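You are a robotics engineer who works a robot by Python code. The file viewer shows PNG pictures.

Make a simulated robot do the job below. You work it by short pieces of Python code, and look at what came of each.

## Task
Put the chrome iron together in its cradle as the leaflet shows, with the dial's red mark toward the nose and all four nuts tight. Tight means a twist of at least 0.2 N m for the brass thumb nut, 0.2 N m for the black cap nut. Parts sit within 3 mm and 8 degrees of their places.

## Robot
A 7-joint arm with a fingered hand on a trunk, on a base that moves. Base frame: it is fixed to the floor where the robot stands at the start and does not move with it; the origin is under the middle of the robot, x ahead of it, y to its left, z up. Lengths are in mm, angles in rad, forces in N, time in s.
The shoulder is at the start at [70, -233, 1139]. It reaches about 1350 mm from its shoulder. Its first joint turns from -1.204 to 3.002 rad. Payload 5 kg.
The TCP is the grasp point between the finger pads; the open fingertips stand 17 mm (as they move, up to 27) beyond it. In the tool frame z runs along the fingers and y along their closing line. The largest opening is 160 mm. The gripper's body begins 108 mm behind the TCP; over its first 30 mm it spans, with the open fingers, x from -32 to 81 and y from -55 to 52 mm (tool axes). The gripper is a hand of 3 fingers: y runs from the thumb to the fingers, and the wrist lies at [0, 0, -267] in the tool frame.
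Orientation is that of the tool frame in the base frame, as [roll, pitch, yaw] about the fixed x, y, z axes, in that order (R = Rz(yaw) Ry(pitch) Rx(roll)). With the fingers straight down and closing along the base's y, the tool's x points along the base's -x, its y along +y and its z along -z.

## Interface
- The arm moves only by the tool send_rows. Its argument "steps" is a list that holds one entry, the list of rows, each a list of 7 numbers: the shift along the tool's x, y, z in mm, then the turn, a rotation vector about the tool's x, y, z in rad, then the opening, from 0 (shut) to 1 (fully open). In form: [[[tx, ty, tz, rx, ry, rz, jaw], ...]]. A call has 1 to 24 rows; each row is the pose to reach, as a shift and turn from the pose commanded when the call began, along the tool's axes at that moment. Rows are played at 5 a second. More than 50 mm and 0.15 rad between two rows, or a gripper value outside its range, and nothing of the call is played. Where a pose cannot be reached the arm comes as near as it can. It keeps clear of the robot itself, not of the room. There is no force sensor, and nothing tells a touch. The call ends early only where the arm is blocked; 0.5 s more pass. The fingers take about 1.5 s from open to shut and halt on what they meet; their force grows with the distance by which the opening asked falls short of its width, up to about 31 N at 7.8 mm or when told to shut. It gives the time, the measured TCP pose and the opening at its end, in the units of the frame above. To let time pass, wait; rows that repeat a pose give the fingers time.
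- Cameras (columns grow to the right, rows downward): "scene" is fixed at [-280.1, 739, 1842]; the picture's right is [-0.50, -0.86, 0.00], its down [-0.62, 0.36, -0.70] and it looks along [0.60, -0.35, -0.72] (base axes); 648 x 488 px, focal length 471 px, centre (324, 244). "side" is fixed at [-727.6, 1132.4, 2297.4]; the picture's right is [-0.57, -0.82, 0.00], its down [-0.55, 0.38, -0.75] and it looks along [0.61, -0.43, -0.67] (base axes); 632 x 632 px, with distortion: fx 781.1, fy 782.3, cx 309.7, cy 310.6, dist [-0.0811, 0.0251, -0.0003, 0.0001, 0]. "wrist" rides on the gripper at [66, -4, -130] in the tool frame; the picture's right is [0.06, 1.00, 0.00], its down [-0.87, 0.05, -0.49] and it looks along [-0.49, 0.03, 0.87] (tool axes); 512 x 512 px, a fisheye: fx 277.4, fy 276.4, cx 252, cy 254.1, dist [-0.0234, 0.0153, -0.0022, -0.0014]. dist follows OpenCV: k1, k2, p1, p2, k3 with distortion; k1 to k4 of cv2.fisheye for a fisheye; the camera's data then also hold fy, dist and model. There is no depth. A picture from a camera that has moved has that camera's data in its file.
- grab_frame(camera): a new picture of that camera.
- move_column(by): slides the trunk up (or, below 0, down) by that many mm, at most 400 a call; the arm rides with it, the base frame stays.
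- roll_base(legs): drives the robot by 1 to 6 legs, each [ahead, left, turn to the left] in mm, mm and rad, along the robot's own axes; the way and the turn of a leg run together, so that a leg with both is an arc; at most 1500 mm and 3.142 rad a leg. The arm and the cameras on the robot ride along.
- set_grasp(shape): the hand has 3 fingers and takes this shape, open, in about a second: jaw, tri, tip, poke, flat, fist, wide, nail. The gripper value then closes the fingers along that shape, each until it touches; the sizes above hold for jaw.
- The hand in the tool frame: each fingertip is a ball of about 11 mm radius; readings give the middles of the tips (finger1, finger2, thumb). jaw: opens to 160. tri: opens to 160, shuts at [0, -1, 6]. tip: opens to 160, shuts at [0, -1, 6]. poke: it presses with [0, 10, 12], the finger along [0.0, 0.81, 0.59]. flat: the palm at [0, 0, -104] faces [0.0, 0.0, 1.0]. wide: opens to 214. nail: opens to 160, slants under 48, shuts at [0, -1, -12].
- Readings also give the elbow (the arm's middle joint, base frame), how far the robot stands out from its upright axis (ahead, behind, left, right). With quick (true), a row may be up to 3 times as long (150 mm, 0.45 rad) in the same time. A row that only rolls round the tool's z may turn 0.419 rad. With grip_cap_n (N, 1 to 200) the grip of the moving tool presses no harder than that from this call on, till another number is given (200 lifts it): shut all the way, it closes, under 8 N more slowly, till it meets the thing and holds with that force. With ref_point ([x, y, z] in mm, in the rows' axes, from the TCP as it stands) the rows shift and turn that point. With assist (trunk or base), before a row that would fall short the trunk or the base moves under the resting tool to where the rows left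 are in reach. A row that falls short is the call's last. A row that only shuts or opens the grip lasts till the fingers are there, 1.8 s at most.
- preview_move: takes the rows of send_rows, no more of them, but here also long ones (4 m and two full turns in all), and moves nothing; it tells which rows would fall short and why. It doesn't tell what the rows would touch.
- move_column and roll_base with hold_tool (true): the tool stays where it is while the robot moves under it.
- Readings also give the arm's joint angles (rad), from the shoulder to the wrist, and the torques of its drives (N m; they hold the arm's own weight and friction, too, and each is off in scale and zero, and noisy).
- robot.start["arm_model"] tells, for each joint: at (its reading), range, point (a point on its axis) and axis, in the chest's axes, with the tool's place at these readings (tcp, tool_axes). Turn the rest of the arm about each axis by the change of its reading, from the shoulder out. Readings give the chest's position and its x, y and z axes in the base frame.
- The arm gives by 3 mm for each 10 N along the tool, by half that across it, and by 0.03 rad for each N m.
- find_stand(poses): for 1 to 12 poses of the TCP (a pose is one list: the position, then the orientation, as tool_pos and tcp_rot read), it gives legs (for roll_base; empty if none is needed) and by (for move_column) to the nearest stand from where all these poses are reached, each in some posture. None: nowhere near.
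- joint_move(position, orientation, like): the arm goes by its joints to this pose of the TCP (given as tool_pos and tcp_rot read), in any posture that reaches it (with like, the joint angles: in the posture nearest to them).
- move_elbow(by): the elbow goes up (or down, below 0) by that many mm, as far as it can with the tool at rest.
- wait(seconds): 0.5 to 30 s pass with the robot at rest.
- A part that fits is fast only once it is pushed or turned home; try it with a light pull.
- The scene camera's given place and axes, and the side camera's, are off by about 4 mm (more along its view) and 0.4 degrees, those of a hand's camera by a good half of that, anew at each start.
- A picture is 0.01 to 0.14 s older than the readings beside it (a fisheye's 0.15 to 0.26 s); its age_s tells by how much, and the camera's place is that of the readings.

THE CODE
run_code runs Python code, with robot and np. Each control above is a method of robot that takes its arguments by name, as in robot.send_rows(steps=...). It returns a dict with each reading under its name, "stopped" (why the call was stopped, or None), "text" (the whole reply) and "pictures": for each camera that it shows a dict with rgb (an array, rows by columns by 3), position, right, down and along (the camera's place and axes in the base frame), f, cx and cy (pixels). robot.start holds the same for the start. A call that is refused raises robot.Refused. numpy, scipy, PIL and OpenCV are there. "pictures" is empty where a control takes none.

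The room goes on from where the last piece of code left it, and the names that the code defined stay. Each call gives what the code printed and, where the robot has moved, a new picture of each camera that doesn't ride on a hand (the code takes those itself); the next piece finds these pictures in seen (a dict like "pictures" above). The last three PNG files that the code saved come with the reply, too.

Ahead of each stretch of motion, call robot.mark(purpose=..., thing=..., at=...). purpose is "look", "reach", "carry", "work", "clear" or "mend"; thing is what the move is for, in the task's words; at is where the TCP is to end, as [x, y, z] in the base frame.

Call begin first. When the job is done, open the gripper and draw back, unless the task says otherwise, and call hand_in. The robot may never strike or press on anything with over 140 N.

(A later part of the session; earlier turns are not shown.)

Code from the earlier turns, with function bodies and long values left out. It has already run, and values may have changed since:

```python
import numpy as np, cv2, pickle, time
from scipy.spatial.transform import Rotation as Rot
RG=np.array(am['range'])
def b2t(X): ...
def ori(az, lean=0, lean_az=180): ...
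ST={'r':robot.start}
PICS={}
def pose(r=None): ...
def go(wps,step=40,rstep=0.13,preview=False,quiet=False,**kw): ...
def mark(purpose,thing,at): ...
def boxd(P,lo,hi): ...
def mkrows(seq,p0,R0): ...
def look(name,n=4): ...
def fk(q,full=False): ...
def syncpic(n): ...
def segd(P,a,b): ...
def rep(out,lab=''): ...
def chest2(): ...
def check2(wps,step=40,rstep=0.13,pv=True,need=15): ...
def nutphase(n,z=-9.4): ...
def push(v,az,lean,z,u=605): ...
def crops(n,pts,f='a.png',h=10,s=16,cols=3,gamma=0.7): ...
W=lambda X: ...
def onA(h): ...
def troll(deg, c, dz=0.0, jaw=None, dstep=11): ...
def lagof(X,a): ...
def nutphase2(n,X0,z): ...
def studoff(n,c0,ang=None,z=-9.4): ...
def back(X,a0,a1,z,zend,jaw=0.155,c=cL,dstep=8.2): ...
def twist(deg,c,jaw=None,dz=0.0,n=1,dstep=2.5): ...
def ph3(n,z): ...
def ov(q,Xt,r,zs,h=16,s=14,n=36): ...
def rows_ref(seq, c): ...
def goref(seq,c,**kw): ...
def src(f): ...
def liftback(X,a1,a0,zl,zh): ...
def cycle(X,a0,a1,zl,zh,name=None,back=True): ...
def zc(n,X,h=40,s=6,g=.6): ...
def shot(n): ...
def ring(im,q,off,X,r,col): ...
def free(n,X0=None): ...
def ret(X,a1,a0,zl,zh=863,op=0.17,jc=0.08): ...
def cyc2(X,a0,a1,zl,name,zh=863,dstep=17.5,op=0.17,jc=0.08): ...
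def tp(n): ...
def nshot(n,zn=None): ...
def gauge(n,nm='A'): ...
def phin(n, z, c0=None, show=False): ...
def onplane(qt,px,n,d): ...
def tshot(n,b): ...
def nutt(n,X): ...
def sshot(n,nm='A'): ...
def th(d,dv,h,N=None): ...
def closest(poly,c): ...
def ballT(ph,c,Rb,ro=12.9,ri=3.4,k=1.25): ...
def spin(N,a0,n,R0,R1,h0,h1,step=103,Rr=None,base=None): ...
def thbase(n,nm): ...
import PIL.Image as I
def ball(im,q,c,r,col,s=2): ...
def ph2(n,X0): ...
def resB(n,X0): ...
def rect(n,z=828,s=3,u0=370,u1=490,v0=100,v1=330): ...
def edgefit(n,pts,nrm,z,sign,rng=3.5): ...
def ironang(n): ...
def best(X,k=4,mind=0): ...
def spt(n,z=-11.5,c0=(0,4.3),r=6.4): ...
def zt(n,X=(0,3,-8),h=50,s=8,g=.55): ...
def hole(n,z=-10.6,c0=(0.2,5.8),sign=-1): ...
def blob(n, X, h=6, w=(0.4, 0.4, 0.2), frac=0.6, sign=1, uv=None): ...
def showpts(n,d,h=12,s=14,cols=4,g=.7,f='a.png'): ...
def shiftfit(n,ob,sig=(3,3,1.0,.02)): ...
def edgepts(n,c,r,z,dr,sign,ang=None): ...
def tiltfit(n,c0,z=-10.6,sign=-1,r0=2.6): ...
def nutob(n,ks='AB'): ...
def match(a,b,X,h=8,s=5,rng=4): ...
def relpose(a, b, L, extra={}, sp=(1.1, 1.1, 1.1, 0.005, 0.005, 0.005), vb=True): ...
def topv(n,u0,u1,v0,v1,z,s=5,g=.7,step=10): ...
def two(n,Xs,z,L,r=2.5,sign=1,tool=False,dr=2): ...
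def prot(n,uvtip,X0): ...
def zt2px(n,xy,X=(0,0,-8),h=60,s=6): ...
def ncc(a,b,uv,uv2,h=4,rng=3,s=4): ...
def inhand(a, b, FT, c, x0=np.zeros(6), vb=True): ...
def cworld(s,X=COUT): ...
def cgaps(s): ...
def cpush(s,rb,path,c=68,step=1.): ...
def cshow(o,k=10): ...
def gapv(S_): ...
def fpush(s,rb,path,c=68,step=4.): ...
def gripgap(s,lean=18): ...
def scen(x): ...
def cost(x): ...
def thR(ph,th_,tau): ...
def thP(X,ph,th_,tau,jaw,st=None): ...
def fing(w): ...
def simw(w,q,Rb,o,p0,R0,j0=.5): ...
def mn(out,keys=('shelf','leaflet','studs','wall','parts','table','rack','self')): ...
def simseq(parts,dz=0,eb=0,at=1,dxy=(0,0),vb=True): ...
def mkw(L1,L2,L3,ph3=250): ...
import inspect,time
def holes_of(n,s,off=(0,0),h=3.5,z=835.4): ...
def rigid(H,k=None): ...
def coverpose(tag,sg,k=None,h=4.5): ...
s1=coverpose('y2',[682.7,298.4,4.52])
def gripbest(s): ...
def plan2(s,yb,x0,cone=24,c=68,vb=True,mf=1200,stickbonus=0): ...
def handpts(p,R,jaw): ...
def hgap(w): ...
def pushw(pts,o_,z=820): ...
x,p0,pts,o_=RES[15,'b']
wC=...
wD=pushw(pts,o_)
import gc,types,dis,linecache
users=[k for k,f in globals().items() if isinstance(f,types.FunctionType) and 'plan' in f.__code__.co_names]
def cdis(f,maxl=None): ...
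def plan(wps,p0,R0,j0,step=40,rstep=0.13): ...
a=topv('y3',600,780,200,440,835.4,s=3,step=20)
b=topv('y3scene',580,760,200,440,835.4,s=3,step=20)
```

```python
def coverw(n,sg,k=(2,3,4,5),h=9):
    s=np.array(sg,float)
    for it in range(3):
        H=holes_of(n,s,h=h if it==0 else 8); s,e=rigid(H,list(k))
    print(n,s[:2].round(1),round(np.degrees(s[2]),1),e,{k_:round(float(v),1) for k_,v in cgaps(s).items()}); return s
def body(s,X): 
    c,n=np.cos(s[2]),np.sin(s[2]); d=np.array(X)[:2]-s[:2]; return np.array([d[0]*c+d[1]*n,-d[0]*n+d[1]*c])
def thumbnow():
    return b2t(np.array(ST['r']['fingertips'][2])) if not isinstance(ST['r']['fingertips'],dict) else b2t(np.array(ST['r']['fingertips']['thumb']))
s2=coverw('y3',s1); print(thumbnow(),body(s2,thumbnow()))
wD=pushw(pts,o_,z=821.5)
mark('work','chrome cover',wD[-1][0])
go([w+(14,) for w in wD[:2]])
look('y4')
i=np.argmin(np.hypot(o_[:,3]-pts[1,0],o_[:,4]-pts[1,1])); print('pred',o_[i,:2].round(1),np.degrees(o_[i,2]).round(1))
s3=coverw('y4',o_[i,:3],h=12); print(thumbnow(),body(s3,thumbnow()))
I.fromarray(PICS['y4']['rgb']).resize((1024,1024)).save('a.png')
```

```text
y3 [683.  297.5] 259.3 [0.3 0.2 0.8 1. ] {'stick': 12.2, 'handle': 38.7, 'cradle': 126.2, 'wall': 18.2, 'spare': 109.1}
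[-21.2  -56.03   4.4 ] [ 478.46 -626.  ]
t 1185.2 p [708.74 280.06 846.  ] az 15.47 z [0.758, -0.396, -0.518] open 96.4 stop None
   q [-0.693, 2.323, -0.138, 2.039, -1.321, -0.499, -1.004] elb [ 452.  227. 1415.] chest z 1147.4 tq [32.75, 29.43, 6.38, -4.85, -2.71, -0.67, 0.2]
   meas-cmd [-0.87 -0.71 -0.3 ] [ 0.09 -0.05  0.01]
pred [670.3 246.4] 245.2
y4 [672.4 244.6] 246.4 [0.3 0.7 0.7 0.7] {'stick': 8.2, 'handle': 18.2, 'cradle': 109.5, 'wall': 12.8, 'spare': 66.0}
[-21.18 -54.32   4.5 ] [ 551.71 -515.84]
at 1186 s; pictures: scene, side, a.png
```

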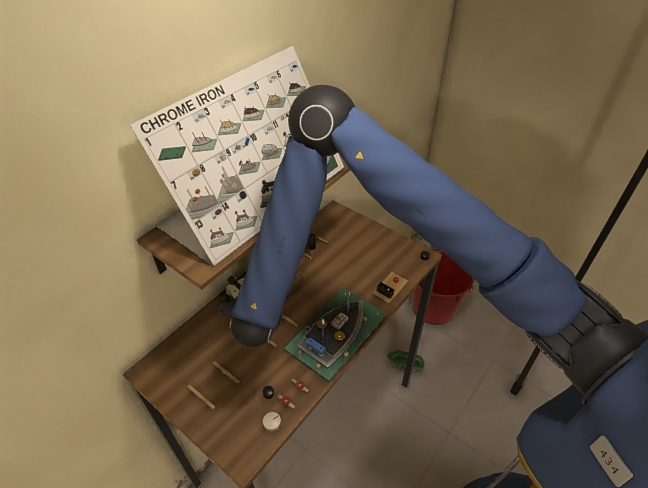

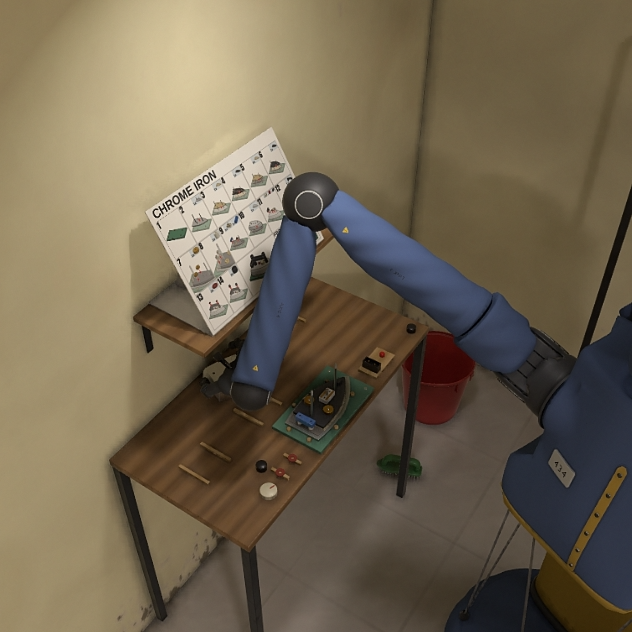

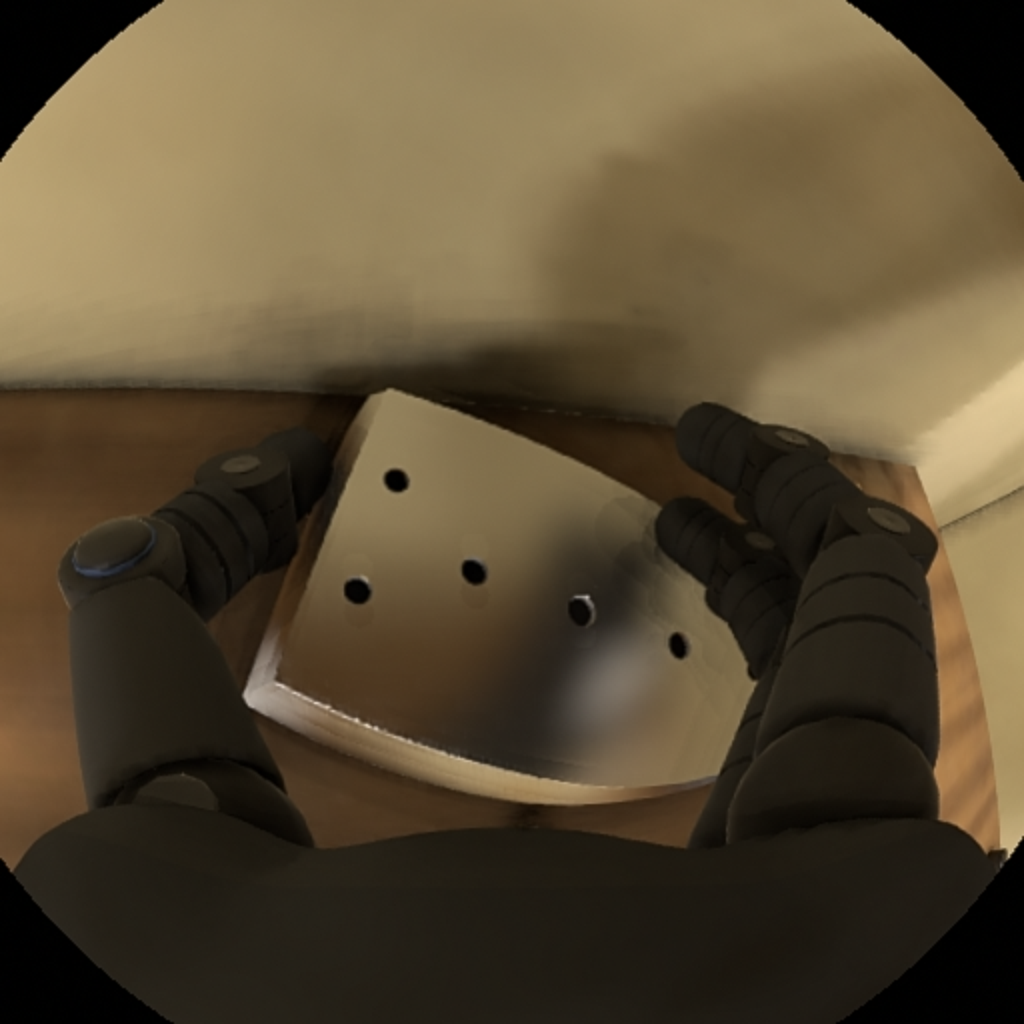

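```python
def thumbnow():
    f=ST['r']['fingertips']; t=np.array(f['thumb'] if isinstance(f,dict) else f[2],float); p,R=pose(); return p+R@t
s3=coverw('y4',s3,k=(1,2,3,4,5)); tb=body(s3,thumbnow()); print(thumbnow().round(1),tb.round(1))
for yb in (tb[1]-3,tb[1]):
    R2=plan2(s3,yb,np.r_[np.radians([262,243,235,233,240]),31],mf=1600)
```

```text
y4 [671.4 245. ] 245.4 [0.8 0.9 0.9 0.8 0.6] {'stick': 7.1, 'handle': 20.1, 'cradle': 107.8, 'wall': 12.7, 'spare': 68.1}
[725.  331.3 821.6] [-100.8   12.8]
yb 9.801104418620568 cost 1.51 stick 7.9 handle 3.0 cradle 1.4 wall 6.6 cone -7.0 25.0 end [579. 130.] 226.0 grip [10. 30.] 
   path [718. 323.] [[728.0, 291.0], [716.0, 260.0], [692.0, 238.0], [668.0, 215.0], [648.0, 188.0]]
yb 12.801104418620568 cost 0.66 stick 7.6 handle 4.2 cradle 1.4 wall 12.2 cone -10.0 14.0 end [579. 130.] 226.0 grip [10. 30.] 
   path [721. 321.] [[724.0, 289.0], [713.0, 259.0], [688.0, 238.0], [666.0, 214.0], [650.0, 186.0]]
at 1186 s; pictures: none, as the robot has not moved
```

```python
x,p0,pts,o_=R2
wD=pushw(pts,o_,z=821.5)
for w in wD: print(w[0].round(),hgap(w))
if check2(wD[:2],pv=False):
    go([w+(14,) for w in wD[:2]])
    look('y5')
    i=np.argmin(np.hypot(o_[:,3]-pts[1,0],o_[:,4]-pts[1,1])); print('pred',o_[i,:2].round(1),np.degrees(o_[i,2]).round(1))
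    s4=coverw('y5',o_[i,:3],k=(1,2,3,4,5),h=12); print(thumbnow().round(1),body(s4,thumbnow()).round(1))
    I.fromarray(PICS['y5']['rgb']).resize((1024,1024)).save('a.png')
```

```text
[711. 248. 846.] (np.float64(42.0), np.float64(27.0), np.float64(841.0))
[699. 218. 846.] (np.float64(13.0), np.float64(37.0), np.float64(841.0))
[673. 198. 847.] (np.float64(3.0), np.float64(62.0), np.float64(841.0))
[651. 174. 847.] (np.float64(13.0), np.float64(84.0), np.float64(841.0))
[636. 145. 847.] (np.float64(22.0), np.float64(99.0), np.float64(841.0))
Traceback (most recent call last):
  File "code500", line 4, in <module>
    if check2(wD[:2],pv=False):
       ~~~~~~^^^^^^^^^^^^^^^^^
TypeError: body() takes 2 positional arguments but 3 were given
at 1186 s; pictures: none, as the robot has not moved
```

```python
tobody=body
def names(co):
    s=set(co.co_names)
    for c in co.co_consts:
        if isinstance(c,types.CodeType): s|=names(c)
    return s
new=['body','HB','holes_of','rigid','OFFS','coverpose','gripbest','plan2','handpts','hgap','pushw','coverw','thumbnow','RES','side','users','B0','R2']
for nm in new:
    u=[(k,f.__code__.co_filename) for k,f in globals().items() if isinstance(f,types.FunctionType) and nm in names(f.__code__) and f.__code__.co_filename.startswith('code') and int(f.__code__.co_filename[4:])<488]
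    if u: print(nm,u)
print([ (f.__code__.co_filename) for f in gc.get_objects() if isinstance(f,types.FunctionType) and f.__name__=='body'])
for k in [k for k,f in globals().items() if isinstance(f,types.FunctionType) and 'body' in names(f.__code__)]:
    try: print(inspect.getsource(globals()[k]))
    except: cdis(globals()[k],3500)
```

```text
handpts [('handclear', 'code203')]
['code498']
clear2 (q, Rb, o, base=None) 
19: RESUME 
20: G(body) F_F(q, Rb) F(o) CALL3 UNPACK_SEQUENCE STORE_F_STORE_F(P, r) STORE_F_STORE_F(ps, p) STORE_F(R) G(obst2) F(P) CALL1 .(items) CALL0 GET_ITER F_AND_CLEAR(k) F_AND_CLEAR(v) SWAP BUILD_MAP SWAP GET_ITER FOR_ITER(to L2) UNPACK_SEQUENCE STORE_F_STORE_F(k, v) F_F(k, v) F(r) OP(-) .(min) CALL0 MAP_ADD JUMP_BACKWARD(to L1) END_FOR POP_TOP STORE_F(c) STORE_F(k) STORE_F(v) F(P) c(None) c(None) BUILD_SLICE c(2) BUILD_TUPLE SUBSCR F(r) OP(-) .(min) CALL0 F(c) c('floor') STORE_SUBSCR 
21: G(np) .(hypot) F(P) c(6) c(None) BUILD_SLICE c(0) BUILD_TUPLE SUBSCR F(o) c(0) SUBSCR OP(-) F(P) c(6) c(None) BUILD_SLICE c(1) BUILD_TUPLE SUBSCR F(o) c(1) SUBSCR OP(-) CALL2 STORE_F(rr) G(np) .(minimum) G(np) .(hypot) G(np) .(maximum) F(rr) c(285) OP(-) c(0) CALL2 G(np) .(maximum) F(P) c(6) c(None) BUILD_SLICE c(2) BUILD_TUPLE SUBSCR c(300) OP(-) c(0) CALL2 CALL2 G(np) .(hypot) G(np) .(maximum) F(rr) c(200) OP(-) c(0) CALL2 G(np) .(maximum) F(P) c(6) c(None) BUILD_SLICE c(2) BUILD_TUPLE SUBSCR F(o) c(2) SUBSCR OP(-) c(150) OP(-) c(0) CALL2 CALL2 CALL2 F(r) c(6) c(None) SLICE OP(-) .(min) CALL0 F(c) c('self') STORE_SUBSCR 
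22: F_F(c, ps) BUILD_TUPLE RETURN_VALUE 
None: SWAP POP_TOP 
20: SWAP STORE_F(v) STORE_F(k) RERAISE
at 1186 s; pictures: none, as the robot has not moved
```

```python
fs=[(k,f.__code__.co_filename,str(inspect.signature(f))) for k,f in globals().items() if isinstance(f,types.FunctionType) and f.__code__.co_filename.startswith('code')]
print('; '.join('%s%s@%s'%(k,s[:40],c[4:]) for k,c,s in sorted(fs,key=lambda t:int(t[1][4:])) if int(c[4:])<130))
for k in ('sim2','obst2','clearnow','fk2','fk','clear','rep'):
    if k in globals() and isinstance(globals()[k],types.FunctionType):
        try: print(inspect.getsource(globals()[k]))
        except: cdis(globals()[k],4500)
```

```text
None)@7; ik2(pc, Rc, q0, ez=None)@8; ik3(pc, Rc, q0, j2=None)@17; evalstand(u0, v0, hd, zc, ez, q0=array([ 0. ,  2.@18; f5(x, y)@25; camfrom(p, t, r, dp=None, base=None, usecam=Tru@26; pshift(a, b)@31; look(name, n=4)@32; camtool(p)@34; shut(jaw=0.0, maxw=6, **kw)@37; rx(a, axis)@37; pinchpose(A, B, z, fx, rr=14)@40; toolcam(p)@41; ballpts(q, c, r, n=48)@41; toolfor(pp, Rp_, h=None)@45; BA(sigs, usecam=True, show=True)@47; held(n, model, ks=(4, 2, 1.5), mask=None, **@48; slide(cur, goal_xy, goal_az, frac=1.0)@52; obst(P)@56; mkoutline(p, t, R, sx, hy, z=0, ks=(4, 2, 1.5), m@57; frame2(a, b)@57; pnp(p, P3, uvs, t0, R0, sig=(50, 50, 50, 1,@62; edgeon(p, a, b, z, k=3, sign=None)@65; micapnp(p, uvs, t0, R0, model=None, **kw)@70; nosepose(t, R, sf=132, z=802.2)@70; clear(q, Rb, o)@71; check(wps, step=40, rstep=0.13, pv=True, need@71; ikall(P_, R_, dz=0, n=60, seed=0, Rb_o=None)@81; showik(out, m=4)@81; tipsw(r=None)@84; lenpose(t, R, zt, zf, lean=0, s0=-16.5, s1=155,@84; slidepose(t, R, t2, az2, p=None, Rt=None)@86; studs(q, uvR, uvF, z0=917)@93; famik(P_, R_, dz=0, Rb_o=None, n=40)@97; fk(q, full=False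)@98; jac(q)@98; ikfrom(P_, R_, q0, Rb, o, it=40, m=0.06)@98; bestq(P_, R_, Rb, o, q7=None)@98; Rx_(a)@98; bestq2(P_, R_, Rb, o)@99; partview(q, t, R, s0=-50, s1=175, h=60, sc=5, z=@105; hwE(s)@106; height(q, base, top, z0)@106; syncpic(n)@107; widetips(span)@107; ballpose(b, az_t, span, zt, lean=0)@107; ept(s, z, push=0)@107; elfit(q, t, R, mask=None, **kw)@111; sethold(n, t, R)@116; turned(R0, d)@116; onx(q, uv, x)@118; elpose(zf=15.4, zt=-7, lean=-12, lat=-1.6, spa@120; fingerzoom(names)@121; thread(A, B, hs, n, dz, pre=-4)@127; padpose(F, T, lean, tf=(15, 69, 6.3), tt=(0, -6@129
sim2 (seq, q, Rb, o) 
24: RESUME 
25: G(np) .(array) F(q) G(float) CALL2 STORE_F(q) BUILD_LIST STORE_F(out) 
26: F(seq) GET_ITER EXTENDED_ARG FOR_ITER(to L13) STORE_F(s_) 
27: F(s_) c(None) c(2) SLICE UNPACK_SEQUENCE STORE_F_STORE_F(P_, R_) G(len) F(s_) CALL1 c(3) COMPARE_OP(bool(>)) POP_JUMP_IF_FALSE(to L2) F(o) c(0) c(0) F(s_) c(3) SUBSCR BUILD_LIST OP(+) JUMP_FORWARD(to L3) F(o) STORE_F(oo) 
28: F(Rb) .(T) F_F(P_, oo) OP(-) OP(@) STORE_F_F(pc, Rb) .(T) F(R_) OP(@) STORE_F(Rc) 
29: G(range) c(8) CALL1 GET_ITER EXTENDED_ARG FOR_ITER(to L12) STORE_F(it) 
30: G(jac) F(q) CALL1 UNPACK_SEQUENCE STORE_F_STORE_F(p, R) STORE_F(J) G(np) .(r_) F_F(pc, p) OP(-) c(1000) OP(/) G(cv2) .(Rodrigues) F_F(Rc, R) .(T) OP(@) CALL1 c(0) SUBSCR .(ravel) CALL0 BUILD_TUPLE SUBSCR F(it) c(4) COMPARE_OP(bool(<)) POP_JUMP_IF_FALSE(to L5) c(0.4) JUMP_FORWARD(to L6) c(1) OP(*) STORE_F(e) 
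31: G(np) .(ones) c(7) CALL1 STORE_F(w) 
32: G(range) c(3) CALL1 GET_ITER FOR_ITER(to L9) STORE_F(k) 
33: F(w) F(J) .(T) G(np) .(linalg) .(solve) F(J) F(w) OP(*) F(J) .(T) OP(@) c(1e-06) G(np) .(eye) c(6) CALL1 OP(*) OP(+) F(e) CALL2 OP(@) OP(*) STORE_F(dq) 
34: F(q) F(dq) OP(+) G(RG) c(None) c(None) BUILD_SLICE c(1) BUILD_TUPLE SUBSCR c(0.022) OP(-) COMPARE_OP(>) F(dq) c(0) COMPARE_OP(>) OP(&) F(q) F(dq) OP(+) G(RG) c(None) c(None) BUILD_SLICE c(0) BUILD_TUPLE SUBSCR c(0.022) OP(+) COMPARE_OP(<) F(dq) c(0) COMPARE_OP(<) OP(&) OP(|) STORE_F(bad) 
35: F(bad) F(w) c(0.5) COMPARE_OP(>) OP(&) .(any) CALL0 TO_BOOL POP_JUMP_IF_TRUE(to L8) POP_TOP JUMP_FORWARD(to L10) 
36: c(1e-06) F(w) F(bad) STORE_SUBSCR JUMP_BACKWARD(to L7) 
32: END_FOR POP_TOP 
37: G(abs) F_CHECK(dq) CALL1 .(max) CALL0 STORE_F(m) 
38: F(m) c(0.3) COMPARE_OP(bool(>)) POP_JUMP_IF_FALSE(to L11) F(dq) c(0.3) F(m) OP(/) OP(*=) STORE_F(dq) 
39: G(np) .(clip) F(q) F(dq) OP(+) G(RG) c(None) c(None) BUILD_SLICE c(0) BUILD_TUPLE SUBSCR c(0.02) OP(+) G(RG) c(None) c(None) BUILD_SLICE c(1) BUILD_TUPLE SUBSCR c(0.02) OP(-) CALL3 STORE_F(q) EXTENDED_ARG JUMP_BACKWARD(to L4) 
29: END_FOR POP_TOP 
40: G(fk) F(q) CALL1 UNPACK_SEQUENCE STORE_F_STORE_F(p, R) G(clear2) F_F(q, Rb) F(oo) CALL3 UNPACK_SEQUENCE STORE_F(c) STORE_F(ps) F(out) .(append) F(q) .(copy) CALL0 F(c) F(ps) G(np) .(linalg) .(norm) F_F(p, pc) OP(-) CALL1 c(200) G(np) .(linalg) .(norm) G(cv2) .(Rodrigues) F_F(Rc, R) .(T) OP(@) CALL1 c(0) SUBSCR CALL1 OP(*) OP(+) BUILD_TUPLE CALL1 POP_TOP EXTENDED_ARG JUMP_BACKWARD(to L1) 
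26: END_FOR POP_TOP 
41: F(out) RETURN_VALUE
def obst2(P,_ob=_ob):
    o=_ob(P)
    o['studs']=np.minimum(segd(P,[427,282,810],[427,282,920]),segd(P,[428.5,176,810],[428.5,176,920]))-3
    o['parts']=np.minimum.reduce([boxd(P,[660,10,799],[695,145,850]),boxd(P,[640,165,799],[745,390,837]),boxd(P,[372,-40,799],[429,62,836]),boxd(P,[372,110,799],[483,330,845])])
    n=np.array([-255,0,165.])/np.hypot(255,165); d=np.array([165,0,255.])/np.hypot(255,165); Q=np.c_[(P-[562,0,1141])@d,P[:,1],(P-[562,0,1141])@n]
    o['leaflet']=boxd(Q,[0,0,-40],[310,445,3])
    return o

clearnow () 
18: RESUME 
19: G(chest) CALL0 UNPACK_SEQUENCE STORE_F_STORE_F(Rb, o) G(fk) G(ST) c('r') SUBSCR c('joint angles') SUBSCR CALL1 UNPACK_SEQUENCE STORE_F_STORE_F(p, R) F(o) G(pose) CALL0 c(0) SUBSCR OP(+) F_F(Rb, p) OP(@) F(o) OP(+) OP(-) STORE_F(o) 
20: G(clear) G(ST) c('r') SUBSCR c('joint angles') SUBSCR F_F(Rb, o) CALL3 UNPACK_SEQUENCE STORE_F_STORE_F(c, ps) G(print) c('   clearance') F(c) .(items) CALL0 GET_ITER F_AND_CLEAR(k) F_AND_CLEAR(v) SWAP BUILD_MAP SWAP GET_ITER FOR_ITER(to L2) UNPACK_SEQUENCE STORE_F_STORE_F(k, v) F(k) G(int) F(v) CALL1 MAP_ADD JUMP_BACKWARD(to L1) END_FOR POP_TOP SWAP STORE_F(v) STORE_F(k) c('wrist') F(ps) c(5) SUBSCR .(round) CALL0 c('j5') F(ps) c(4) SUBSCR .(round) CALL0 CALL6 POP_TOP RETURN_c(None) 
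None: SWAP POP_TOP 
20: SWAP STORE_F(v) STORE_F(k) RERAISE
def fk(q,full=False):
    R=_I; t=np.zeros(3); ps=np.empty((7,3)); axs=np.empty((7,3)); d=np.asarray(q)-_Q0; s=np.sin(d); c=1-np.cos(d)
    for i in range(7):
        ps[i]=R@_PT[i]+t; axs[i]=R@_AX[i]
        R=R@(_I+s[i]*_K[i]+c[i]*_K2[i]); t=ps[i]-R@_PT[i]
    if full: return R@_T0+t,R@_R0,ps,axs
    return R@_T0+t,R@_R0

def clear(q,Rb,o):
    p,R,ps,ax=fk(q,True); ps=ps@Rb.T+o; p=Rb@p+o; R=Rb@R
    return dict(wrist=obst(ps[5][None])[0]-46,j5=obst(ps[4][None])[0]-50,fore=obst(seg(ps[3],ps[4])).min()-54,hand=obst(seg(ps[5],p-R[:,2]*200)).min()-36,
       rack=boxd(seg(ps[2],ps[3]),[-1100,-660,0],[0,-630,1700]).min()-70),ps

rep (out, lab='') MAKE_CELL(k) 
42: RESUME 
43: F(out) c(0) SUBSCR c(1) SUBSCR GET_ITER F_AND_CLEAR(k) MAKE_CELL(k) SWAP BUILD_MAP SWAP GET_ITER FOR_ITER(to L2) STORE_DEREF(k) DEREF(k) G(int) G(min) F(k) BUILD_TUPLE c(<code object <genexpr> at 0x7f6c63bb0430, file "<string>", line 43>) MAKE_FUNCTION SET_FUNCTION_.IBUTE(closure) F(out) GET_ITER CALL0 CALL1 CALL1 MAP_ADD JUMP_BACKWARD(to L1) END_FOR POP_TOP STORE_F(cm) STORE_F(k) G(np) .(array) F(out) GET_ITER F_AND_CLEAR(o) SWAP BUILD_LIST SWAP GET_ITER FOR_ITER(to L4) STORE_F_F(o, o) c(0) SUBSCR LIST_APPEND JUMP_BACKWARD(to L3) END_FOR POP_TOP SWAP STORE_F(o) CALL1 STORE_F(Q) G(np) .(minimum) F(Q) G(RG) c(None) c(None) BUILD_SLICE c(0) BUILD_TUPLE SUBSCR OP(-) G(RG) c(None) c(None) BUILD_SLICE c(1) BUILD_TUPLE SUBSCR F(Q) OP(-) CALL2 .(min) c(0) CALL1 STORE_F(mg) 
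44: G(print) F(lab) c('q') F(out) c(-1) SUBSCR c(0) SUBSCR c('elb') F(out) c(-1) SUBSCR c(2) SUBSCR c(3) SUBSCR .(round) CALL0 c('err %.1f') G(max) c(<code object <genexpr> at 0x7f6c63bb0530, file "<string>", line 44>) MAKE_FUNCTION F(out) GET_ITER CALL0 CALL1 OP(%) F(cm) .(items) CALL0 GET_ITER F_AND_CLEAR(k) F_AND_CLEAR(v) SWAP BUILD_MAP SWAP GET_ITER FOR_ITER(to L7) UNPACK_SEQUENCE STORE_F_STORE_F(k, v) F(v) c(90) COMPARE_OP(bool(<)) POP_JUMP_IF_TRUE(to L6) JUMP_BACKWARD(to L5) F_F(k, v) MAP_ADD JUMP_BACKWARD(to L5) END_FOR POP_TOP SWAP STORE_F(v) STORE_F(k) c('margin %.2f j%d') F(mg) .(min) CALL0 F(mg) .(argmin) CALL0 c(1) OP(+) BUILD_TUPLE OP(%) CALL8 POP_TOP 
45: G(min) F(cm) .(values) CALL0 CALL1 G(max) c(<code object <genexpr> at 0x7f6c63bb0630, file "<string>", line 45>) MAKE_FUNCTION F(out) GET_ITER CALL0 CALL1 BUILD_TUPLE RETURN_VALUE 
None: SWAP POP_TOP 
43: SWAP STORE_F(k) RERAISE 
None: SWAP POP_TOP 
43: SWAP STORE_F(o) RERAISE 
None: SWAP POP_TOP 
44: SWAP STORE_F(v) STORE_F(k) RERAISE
at 1186 s; pictures: none, as the robot has not moved
```

```python
def body(q,Rb,o):
    p,R,ps,ax=fk(q,True); ps=ps@Rb.T+o; p=Rb@p+o; R=Rb@R
    L=lambda a,b,n:a+np.linspace(0,1,n)[:,None]*(b-a)
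    P_=np.vstack([L(ps[2],ps[3],6),L(ps[3],ps[4],22),ps[5][None],L(ps[5],p-R[:,2]*140,5),(p+R@[66,-4,-130])[None],(p+R@[66,-4,-160])[None]])
    r=np.r_[[70]*6,[54]*21,50,46,[36]*5,22,22]
    return P_,r,ps,p,R
Rb,o=chest2()
out=simw(wC,np.array([0.178, 2.201, -1.042, 2.302, -0.712, -0.998, -1.726]),Rb,o,PICS['y2']['tp'],PICS['y2']['tR']); rep(out,'wC')
print(check2(wD[:2],pv=False)); print(check2(wD,pv=False))
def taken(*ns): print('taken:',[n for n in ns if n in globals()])
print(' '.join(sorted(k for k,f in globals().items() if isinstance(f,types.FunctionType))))
```

```text
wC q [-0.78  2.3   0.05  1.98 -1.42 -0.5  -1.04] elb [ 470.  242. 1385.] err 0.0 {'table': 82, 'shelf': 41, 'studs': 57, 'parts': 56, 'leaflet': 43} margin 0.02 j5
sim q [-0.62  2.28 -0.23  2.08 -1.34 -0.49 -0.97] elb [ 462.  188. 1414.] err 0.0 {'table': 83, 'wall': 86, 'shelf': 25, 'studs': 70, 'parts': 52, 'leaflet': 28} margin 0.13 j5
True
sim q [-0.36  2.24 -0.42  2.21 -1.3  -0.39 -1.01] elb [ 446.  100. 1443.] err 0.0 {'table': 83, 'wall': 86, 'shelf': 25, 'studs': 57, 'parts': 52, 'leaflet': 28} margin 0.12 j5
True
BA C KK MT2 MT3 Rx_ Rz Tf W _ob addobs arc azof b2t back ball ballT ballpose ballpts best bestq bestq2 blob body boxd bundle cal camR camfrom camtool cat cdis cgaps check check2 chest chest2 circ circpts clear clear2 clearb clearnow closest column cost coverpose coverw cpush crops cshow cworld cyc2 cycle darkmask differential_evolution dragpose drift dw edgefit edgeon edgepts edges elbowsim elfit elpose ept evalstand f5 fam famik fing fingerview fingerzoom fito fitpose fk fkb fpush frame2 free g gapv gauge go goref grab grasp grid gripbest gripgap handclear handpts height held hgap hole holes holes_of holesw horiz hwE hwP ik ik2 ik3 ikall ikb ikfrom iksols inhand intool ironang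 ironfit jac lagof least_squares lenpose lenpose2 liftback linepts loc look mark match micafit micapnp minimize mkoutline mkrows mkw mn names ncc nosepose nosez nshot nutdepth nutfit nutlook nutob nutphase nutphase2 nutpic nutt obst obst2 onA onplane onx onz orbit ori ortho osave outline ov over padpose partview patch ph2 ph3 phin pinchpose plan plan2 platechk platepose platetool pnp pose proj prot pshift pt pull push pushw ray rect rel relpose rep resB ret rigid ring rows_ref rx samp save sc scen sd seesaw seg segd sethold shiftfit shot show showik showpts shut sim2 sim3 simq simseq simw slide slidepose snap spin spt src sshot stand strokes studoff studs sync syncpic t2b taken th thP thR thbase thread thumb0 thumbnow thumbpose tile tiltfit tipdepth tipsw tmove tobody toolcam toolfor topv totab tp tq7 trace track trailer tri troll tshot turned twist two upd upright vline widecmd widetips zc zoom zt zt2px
at 1186 s; pictures: none, as the robot has not moved
```

```python
def body(q,Rb,o):
    p,R,ps,ax=fk(q,True); ps=ps@Rb.T+o; p=Rb@p+o; R=Rb@R
    L=lambda a,b,n:a+np.linspace(0,1,n)[:,None]*(b-a)
    P_=np.vstack([L(ps[2],ps[3],6),L(ps[3],ps[4],22),ps[5][None],L(ps[5],p-R[:,2]*125,5),(p+R@[66,-4,-130])[None],(p+R@[66,-4,-160])[None]])
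    r=np.r_[[70]*6,[52]*21,50,46,[38]*5,22,22]
    return P_,r,ps,p,R
go([w+(14,) for w in wD[:2]])
look('y5')
i=np.argmin(np.hypot(o_[:,3]-pts[1,0],o_[:,4]-pts[1,1])); print('pred',o_[i,:2].round(1),np.degrees(o_[i,2]).round(1))
s4=coverw('y5',o_[i,:3],k=(1,2,3,4,5),h=12); print(thumbnow().round(1),tobody(s4,thumbnow()).round(1))
I.fromarray(PICS['y5']['rgb']).resize((1024,1024)).save('a.png')
```

```text
t 1187.4 p [698.22 217.53 845.8 ] az 10.31 z [0.718, -0.46, -0.523] open 96.1 stop None
   q [-0.646, 2.339, -0.265, 2.08, -1.272, -0.468, -0.944] elb [ 445.  216. 1435.] chest z 1148.4 tq [29.83, 30.87, 4.74, -5.26, -2.74, -0.65, 0.1]
   meas-cmd [-1.13 -0.15 -0.53] [ 0.06 -0.11 -0.15]
pred [646.6 196.8] 230.9
y5 [646.3 197.5] 231.5 [0.9 0.5 1.4 0.5 1.4] {'stick': 14.6, 'handle': 5.0, 'cradle': 65.9, 'wall': 25.8, 'spare': 54.1}
[719.8 268.6 820.1] [-101.4   13.3]
at 1188 s; pictures: scene, side, a.png
```

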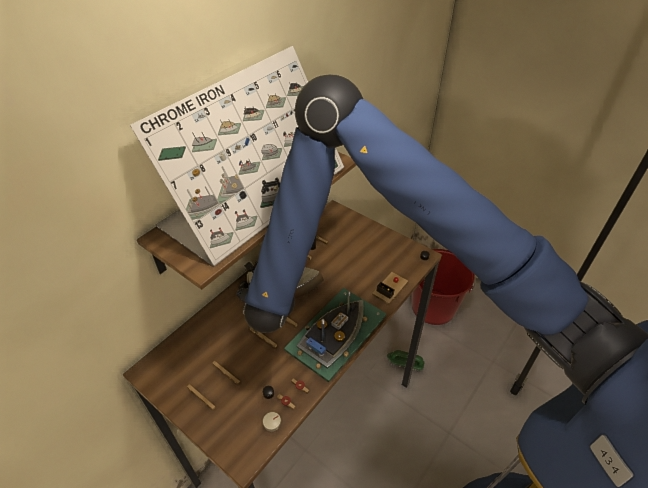

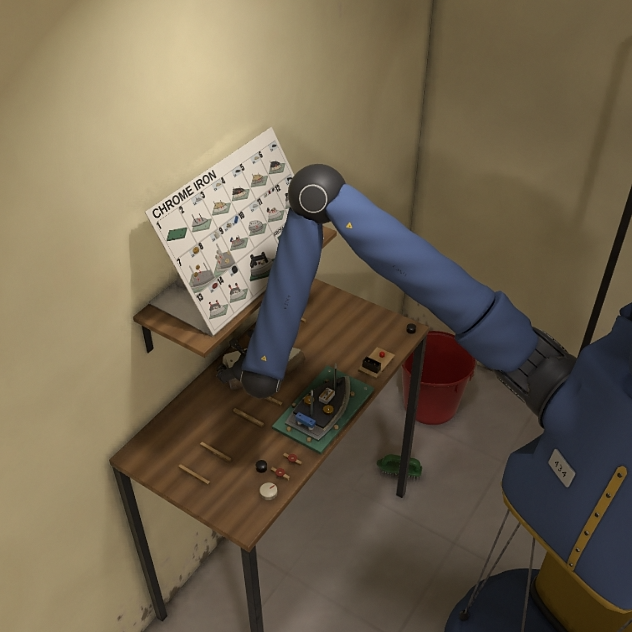

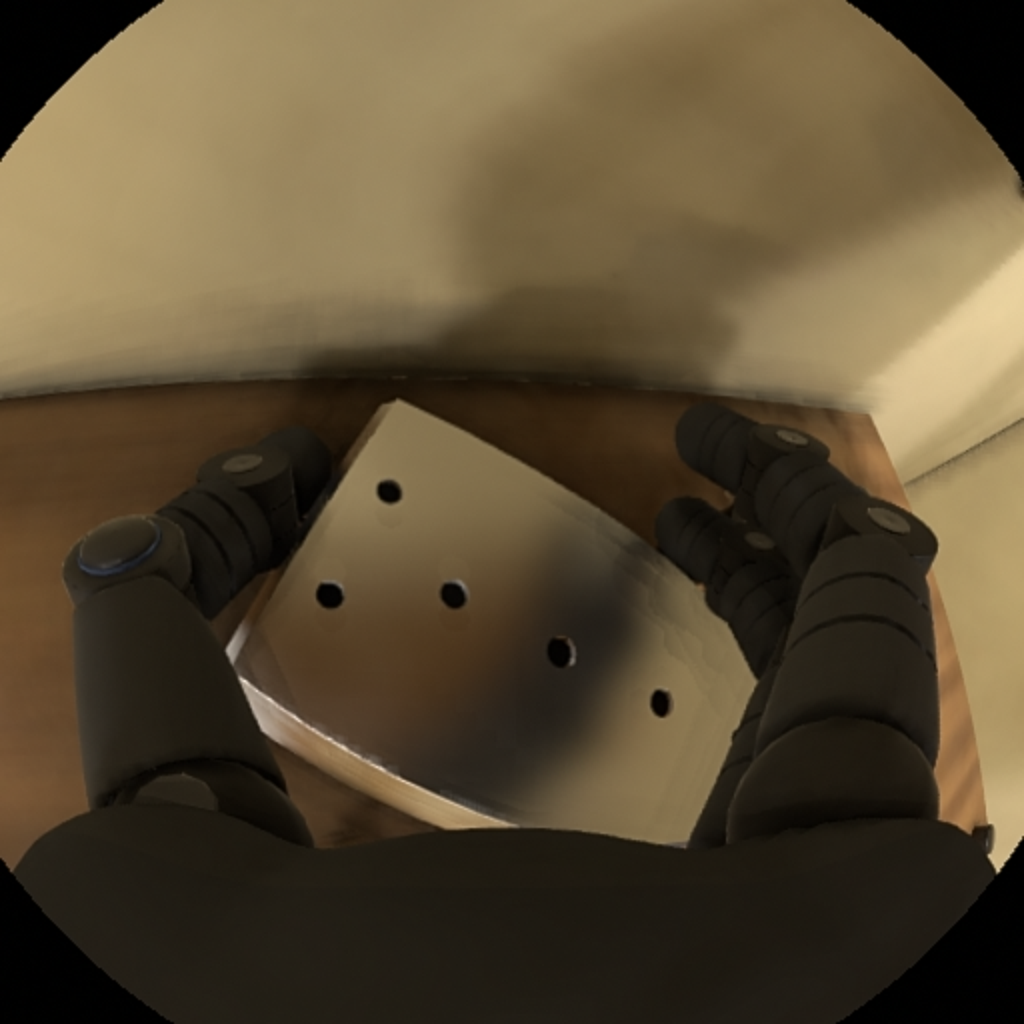

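```python
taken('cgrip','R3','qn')
print(RG)
R3=plan2(s4,13.3,np.r_[np.radians([222,228,240]),32],mf=1000)
def cgrip(s,lean,side=1,xb=5,z=824,back=0,dz=0):
    h=np.degrees(s[2]); R=ori(h+(180 if side>0 else 0),lean,h); p=np.r_[cworld(s,[[xb,0]])[0],z+dz]-R[:,2]*back; return p,R
se=R3[3][-1,:3]
sF=np.array([428.9,172+60,np.radians(270.8)])
Rb,o=chest2(); qn=np.array(ST['r']['joint angles'])
for side_ in (1,-1):
  for lean in (18,24,30):
    for dz in (0,150):
        pg,Rg=cgrip(se,lean,side_); 
        mid=np.array([520,190,np.radians(245)])
        w=[(ST['cp']+[-40,-30,90],ST['cR'],.6),(np.r_[520,130,950],ori(20 if side_>0 else 320,25,180),1)]+([(np.r_[520,100,930],ori(270,20,200),1)] if side_<0 else [])+[cgrip(se,lean,side_,back=80)+(1,),(pg,Rg,1)]
        out=simw(w,qn,Rb,o+[0,0,dz],ST['cp'],ST['cR']); print(side_,lean,dz,'grip',mn(out[-6:]),out[-1][0].round(2),gripgap(se,lean).round())
        w2=[cgrip(se+[-25,0,0],lean,side_,dz=40)+(.6,),cgrip(mid-[20,0,0],lean,side_,dz=130)+(.6,),cgrip(sF,lean,side_,dz=130)+(.6,),cgrip(sF,lean,side_,dz=25)+(.6,)]
        out=simw(w2,out[-1][0],Rb,o+[0,0,dz],pg,Rg); print('       carry',mn(out),out[-1][0].round(2))
```

```text
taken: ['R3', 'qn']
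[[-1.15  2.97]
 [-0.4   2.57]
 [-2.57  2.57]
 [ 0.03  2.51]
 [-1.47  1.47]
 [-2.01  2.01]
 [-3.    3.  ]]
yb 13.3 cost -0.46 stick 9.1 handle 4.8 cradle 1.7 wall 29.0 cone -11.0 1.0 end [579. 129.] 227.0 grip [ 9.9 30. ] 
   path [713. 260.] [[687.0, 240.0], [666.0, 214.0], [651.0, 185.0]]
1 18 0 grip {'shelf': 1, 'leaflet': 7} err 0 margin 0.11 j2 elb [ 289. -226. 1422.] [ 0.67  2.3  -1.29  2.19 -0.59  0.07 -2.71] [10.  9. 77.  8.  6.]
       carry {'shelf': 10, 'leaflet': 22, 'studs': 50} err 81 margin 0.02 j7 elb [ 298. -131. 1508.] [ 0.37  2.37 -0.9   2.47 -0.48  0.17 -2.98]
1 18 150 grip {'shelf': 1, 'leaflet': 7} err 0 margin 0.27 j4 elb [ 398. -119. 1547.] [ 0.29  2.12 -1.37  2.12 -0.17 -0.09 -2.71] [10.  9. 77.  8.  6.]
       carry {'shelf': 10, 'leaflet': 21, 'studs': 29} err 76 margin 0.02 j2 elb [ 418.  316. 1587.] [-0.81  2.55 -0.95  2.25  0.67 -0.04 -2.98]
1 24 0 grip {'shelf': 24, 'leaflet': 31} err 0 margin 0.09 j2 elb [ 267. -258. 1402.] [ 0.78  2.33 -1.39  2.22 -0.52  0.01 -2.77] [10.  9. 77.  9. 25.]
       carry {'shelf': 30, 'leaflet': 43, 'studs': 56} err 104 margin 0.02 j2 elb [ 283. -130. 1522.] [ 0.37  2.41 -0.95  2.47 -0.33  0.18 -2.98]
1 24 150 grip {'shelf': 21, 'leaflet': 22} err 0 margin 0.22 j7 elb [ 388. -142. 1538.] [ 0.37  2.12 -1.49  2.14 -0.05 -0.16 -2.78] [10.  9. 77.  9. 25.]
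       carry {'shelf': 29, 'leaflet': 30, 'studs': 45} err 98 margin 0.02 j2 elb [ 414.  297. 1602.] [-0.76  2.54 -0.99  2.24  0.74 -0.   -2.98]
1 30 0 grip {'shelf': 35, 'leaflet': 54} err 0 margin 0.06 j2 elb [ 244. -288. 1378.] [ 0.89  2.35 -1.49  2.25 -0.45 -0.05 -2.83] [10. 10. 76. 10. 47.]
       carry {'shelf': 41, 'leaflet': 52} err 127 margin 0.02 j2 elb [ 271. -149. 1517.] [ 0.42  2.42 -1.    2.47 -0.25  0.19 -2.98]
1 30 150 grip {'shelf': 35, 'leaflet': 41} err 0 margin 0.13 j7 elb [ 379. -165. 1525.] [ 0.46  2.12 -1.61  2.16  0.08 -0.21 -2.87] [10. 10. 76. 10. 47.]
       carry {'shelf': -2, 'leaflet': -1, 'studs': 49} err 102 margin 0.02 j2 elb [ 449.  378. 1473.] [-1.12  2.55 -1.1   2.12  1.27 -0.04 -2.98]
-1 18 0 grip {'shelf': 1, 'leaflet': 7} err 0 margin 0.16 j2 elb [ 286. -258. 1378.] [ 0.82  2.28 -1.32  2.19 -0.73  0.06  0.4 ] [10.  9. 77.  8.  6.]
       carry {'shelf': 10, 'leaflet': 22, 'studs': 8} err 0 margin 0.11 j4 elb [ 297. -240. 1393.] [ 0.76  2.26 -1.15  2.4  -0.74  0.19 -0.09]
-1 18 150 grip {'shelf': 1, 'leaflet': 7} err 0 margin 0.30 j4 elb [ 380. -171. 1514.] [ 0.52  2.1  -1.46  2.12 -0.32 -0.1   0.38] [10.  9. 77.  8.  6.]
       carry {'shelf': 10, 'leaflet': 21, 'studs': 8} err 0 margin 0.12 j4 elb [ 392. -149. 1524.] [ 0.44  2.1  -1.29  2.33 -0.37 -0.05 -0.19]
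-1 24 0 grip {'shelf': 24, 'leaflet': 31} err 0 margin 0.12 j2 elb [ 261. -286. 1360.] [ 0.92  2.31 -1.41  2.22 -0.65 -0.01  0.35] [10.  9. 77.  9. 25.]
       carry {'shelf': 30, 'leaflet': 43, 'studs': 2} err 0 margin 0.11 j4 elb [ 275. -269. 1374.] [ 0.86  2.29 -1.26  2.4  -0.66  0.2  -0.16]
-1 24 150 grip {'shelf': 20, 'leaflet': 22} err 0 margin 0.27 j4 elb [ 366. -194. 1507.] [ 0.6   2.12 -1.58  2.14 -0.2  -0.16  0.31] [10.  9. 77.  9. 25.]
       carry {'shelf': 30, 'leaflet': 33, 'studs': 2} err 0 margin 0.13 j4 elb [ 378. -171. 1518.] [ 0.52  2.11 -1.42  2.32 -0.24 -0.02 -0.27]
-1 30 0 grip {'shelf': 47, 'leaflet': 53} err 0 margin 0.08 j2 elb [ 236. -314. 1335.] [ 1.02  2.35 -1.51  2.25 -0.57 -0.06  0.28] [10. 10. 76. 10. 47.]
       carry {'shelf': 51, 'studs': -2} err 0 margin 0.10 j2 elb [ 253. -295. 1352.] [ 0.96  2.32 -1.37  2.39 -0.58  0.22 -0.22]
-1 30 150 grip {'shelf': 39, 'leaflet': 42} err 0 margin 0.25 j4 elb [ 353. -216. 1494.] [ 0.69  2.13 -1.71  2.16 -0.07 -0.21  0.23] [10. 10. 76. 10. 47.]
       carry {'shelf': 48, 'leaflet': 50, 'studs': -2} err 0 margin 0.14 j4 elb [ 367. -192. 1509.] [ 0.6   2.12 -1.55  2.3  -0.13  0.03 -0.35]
at 1188 s; pictures: none, as the robot has not moved
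```

```python
rb=np.array([-90,13.3]); p0=cworld(s4,[rb])[0]
pts=np.array([[688,239.5],[668,213],[653,185]]); o_=fpush(s4,rb,pts); g=gapv(o_[:,:3]).min(0)
print(p0.round(1),'end',o_[-1,:2].round(1),np.degrees(o_[-1,2]).round(1),'stick',g[:6].min().round(1),'handle',g[6].round(1),'cradle',g[10:16].min().round(1))
wD=[]
for Q,ph,L in zip(pts,(246,244,244),(52,49,46)):
    i=np.argmin(np.hypot(o_[:,3]-Q[0],o_[:,4]-Q[1])); th_=o_[i,2]; B_=Q-11*np.array([np.cos(th_),np.sin(th_)]); wD.append(thP((B_[0],B_[1],821.5),ph,L,22,.6,14))
for w in plan(wD,ST['cp'],ST['cR'],.6): print(w[0].round(),hgap(w))
print(check2(wD))
```

```text
[712.7 259.6] end [580.2 130.4] 225.3 stick 10.1 handle 4.7 cradle 1.3
[689. 212. 846.] (np.float64(8.0), np.float64(45.0), np.float64(841.0))
[679. 207. 846.] (np.float64(8.0), np.float64(54.0), np.float64(841.0))
[669. 201. 847.] (np.float64(13.0), np.float64(62.0), np.float64(841.0))
[662. 193. 847.] (np.float64(13.0), np.float64(69.0), np.float64(841.0))
[655. 184. 847.] (np.float64(14.0), np.float64(75.0), np.float64(841.0))
[648. 175. 847.] (np.float64(18.0), np.float64(82.0), np.float64(841.0))
[643. 166. 847.] (np.float64(22.0), np.float64(87.0), np.float64(841.0))
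[639. 156. 847.] (np.float64(25.0), np.float64(91.0), np.float64(841.0))
[634. 147. 847.] (np.float64(30.0), np.float64(96.0), np.float64(841.0))
sim q [-0.44  2.29 -0.39  2.17 -1.27 -0.28 -0.94] elb [ 441.  137. 1451.] err 0.0 {'table': 76, 'shelf': 36, 'studs': 69, 'parts': 47, 'leaflet': 39} margin 0.16 j5
9 rows: every row is in reach
True
at 1188 s; pictures: scene, side
```

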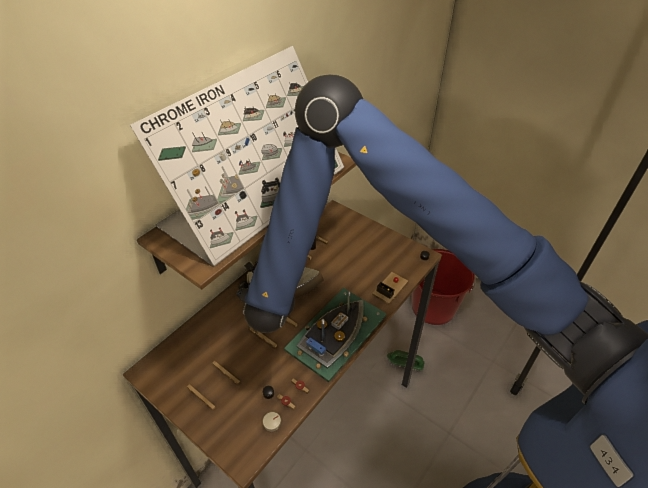

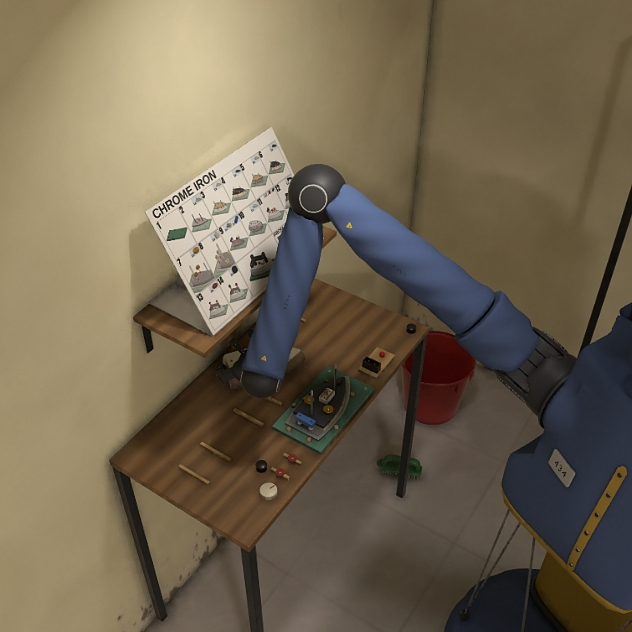

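```python
pts=np.array([[687,240],[666,214],[651.5,186.5]]); o_=fpush(s4,rb,pts); g=gapv(o_[:,:3]).min(0)
print('end',o_[-1,:2].round(1),np.degrees(o_[-1,2]).round(1),'stick',g[:6].min().round(1),'handle',g[6].round(1),'cradle',g[10:16].min().round(1))
wD=[]
for Q,ph,L in zip(pts,(246,244,244),(52,49,46)):
    i=np.argmin(np.hypot(o_[:,3]-Q[0],o_[:,4]-Q[1])); th_=o_[i,2]; B_=Q-11*np.array([np.cos(th_),np.sin(th_)]); wD.append(thP((B_[0],B_[1],822),ph,L,22,.6,14))
go(wD)
look('y6')
s5=coverw('y6',o_[-1,:3],k=(1,2,3,4,5),h=12); print(thumbnow().round(1),tobody(s5,thumbnow()).round(1))
I.fromarray(PICS['y6']['rgb']).resize((1024,1024)).save('a.png')
```

```text
end [580.  130.2] 226.6 stick 9.3 handle 4.8 cradle 2.3
t 1190.1 p [633.01 148.97 846.9 ] az 355.30 z [0.538, -0.548, -0.641] open 96.5 stop None
   q [-0.485, 2.339, -0.401, 2.178, -1.213, -0.276, -0.906] elb [ 430.  166. 1469.] chest z 1148.7 tq [25.09, 34.39, 4.91, -4.41, -2.67, -0.34, 0.14]
   meas-cmd [ 0.71  0.63 -0.57] [ 0.02 -0.34  0.15]
y6 [580.  133.3] 225.1 [0.3 0.9 0.7 0.9 1. ] {'stick': 36.5, 'handle': 7.4, 'cradle': 0.2, 'wall': 88.4, 'spare': 39.8}
[659.  197.1 822. ] [-101.    10.9]
at 1191 s; pictures: scene, side, a.png
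```

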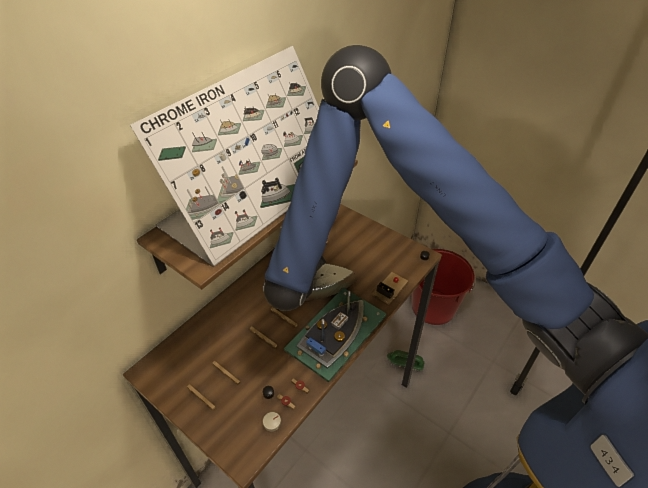

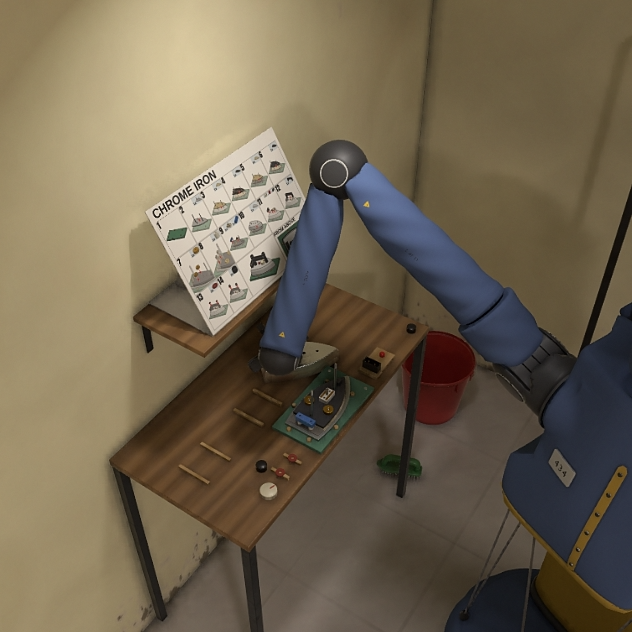

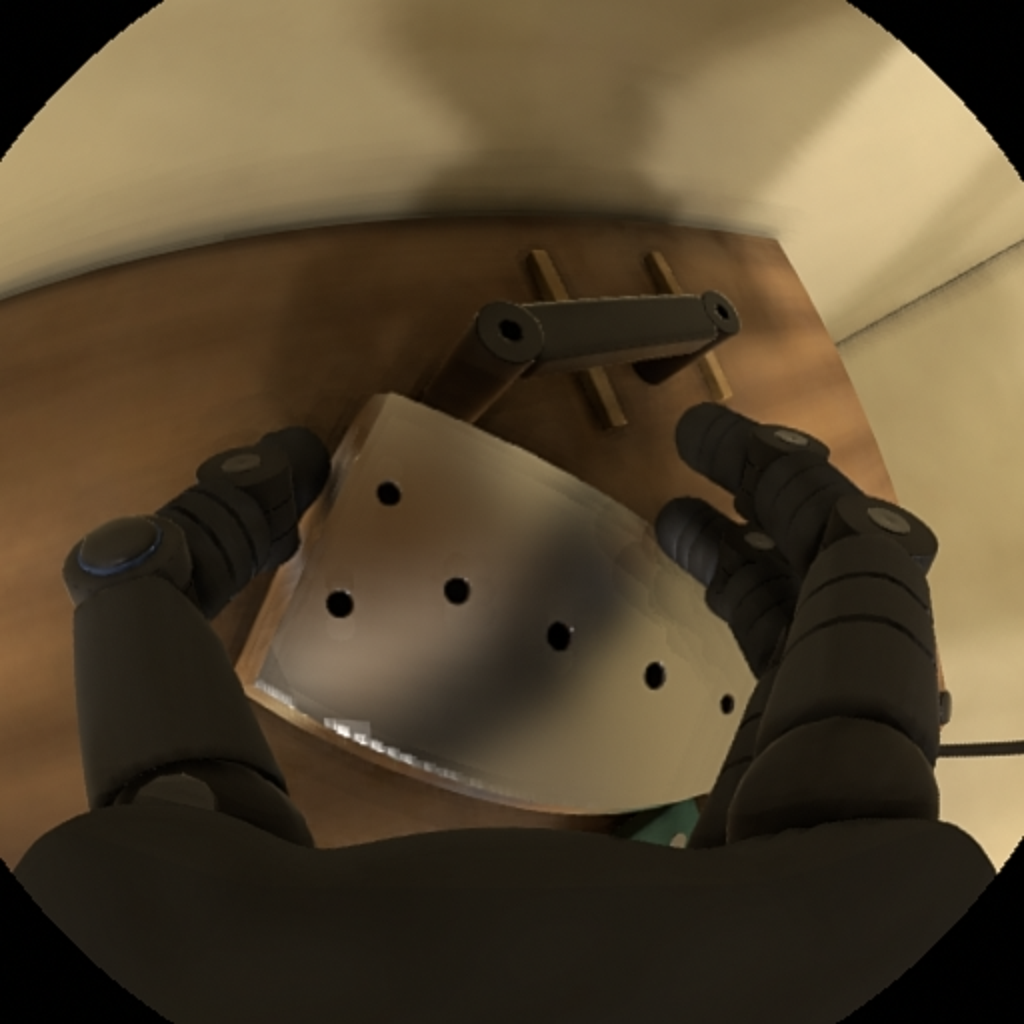

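```python
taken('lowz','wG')
def lowz(ws):
    m=1e9; hs=1e9; sg=1e9
    for p,R,j in plan(ws,ST['cp'],ST['cR'],ST['jaw'],10,.05):
        X,r=handpts(p,R,j); m=min(m,(X[:,2]-r).min()); hs=min(hs,(boxd(X,[664.5,10,799],[687,138,850])-r).min())
        sg=min(sg,(np.minimum(segd(X,[427,282,810],[427,282,920]),segd(X,[429,173,810],[429,173,920]))-r-3).min())
    return round(m),round(hs),round(sg)
syncpic('y6')
wG=[(ST['cp']+[2,3,48],ST['cR'],.6,25),(np.r_[592,128,912],ori(318,34,165),.7),(np.r_[565,112,905],ori(270,28,203),.8),cgrip(s5,25,-1,z=826.5,back=62)+(.8,)]
print([lowz(wG[:k]) for k in (1,2,3,4)])
ST0=dict(ST); ST['cp'],ST['cR']=wG[0][:2]; print(lowz(wG[1:])); ST.update(ST0)
print(check2(wG,rstep=.145)); print(check2(wG+[cgrip(s5,25,-1,z=826.5)+(.8,)],rstep=.145))
```

```text
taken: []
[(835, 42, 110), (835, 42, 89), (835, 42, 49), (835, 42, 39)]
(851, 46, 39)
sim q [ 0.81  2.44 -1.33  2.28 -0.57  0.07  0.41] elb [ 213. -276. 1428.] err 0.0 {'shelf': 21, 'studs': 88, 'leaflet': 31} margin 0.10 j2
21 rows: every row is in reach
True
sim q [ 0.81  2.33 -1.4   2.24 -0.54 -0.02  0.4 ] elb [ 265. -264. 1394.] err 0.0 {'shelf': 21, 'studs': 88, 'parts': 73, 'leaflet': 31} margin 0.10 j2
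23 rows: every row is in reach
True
at 1191 s; pictures: scene, side
```

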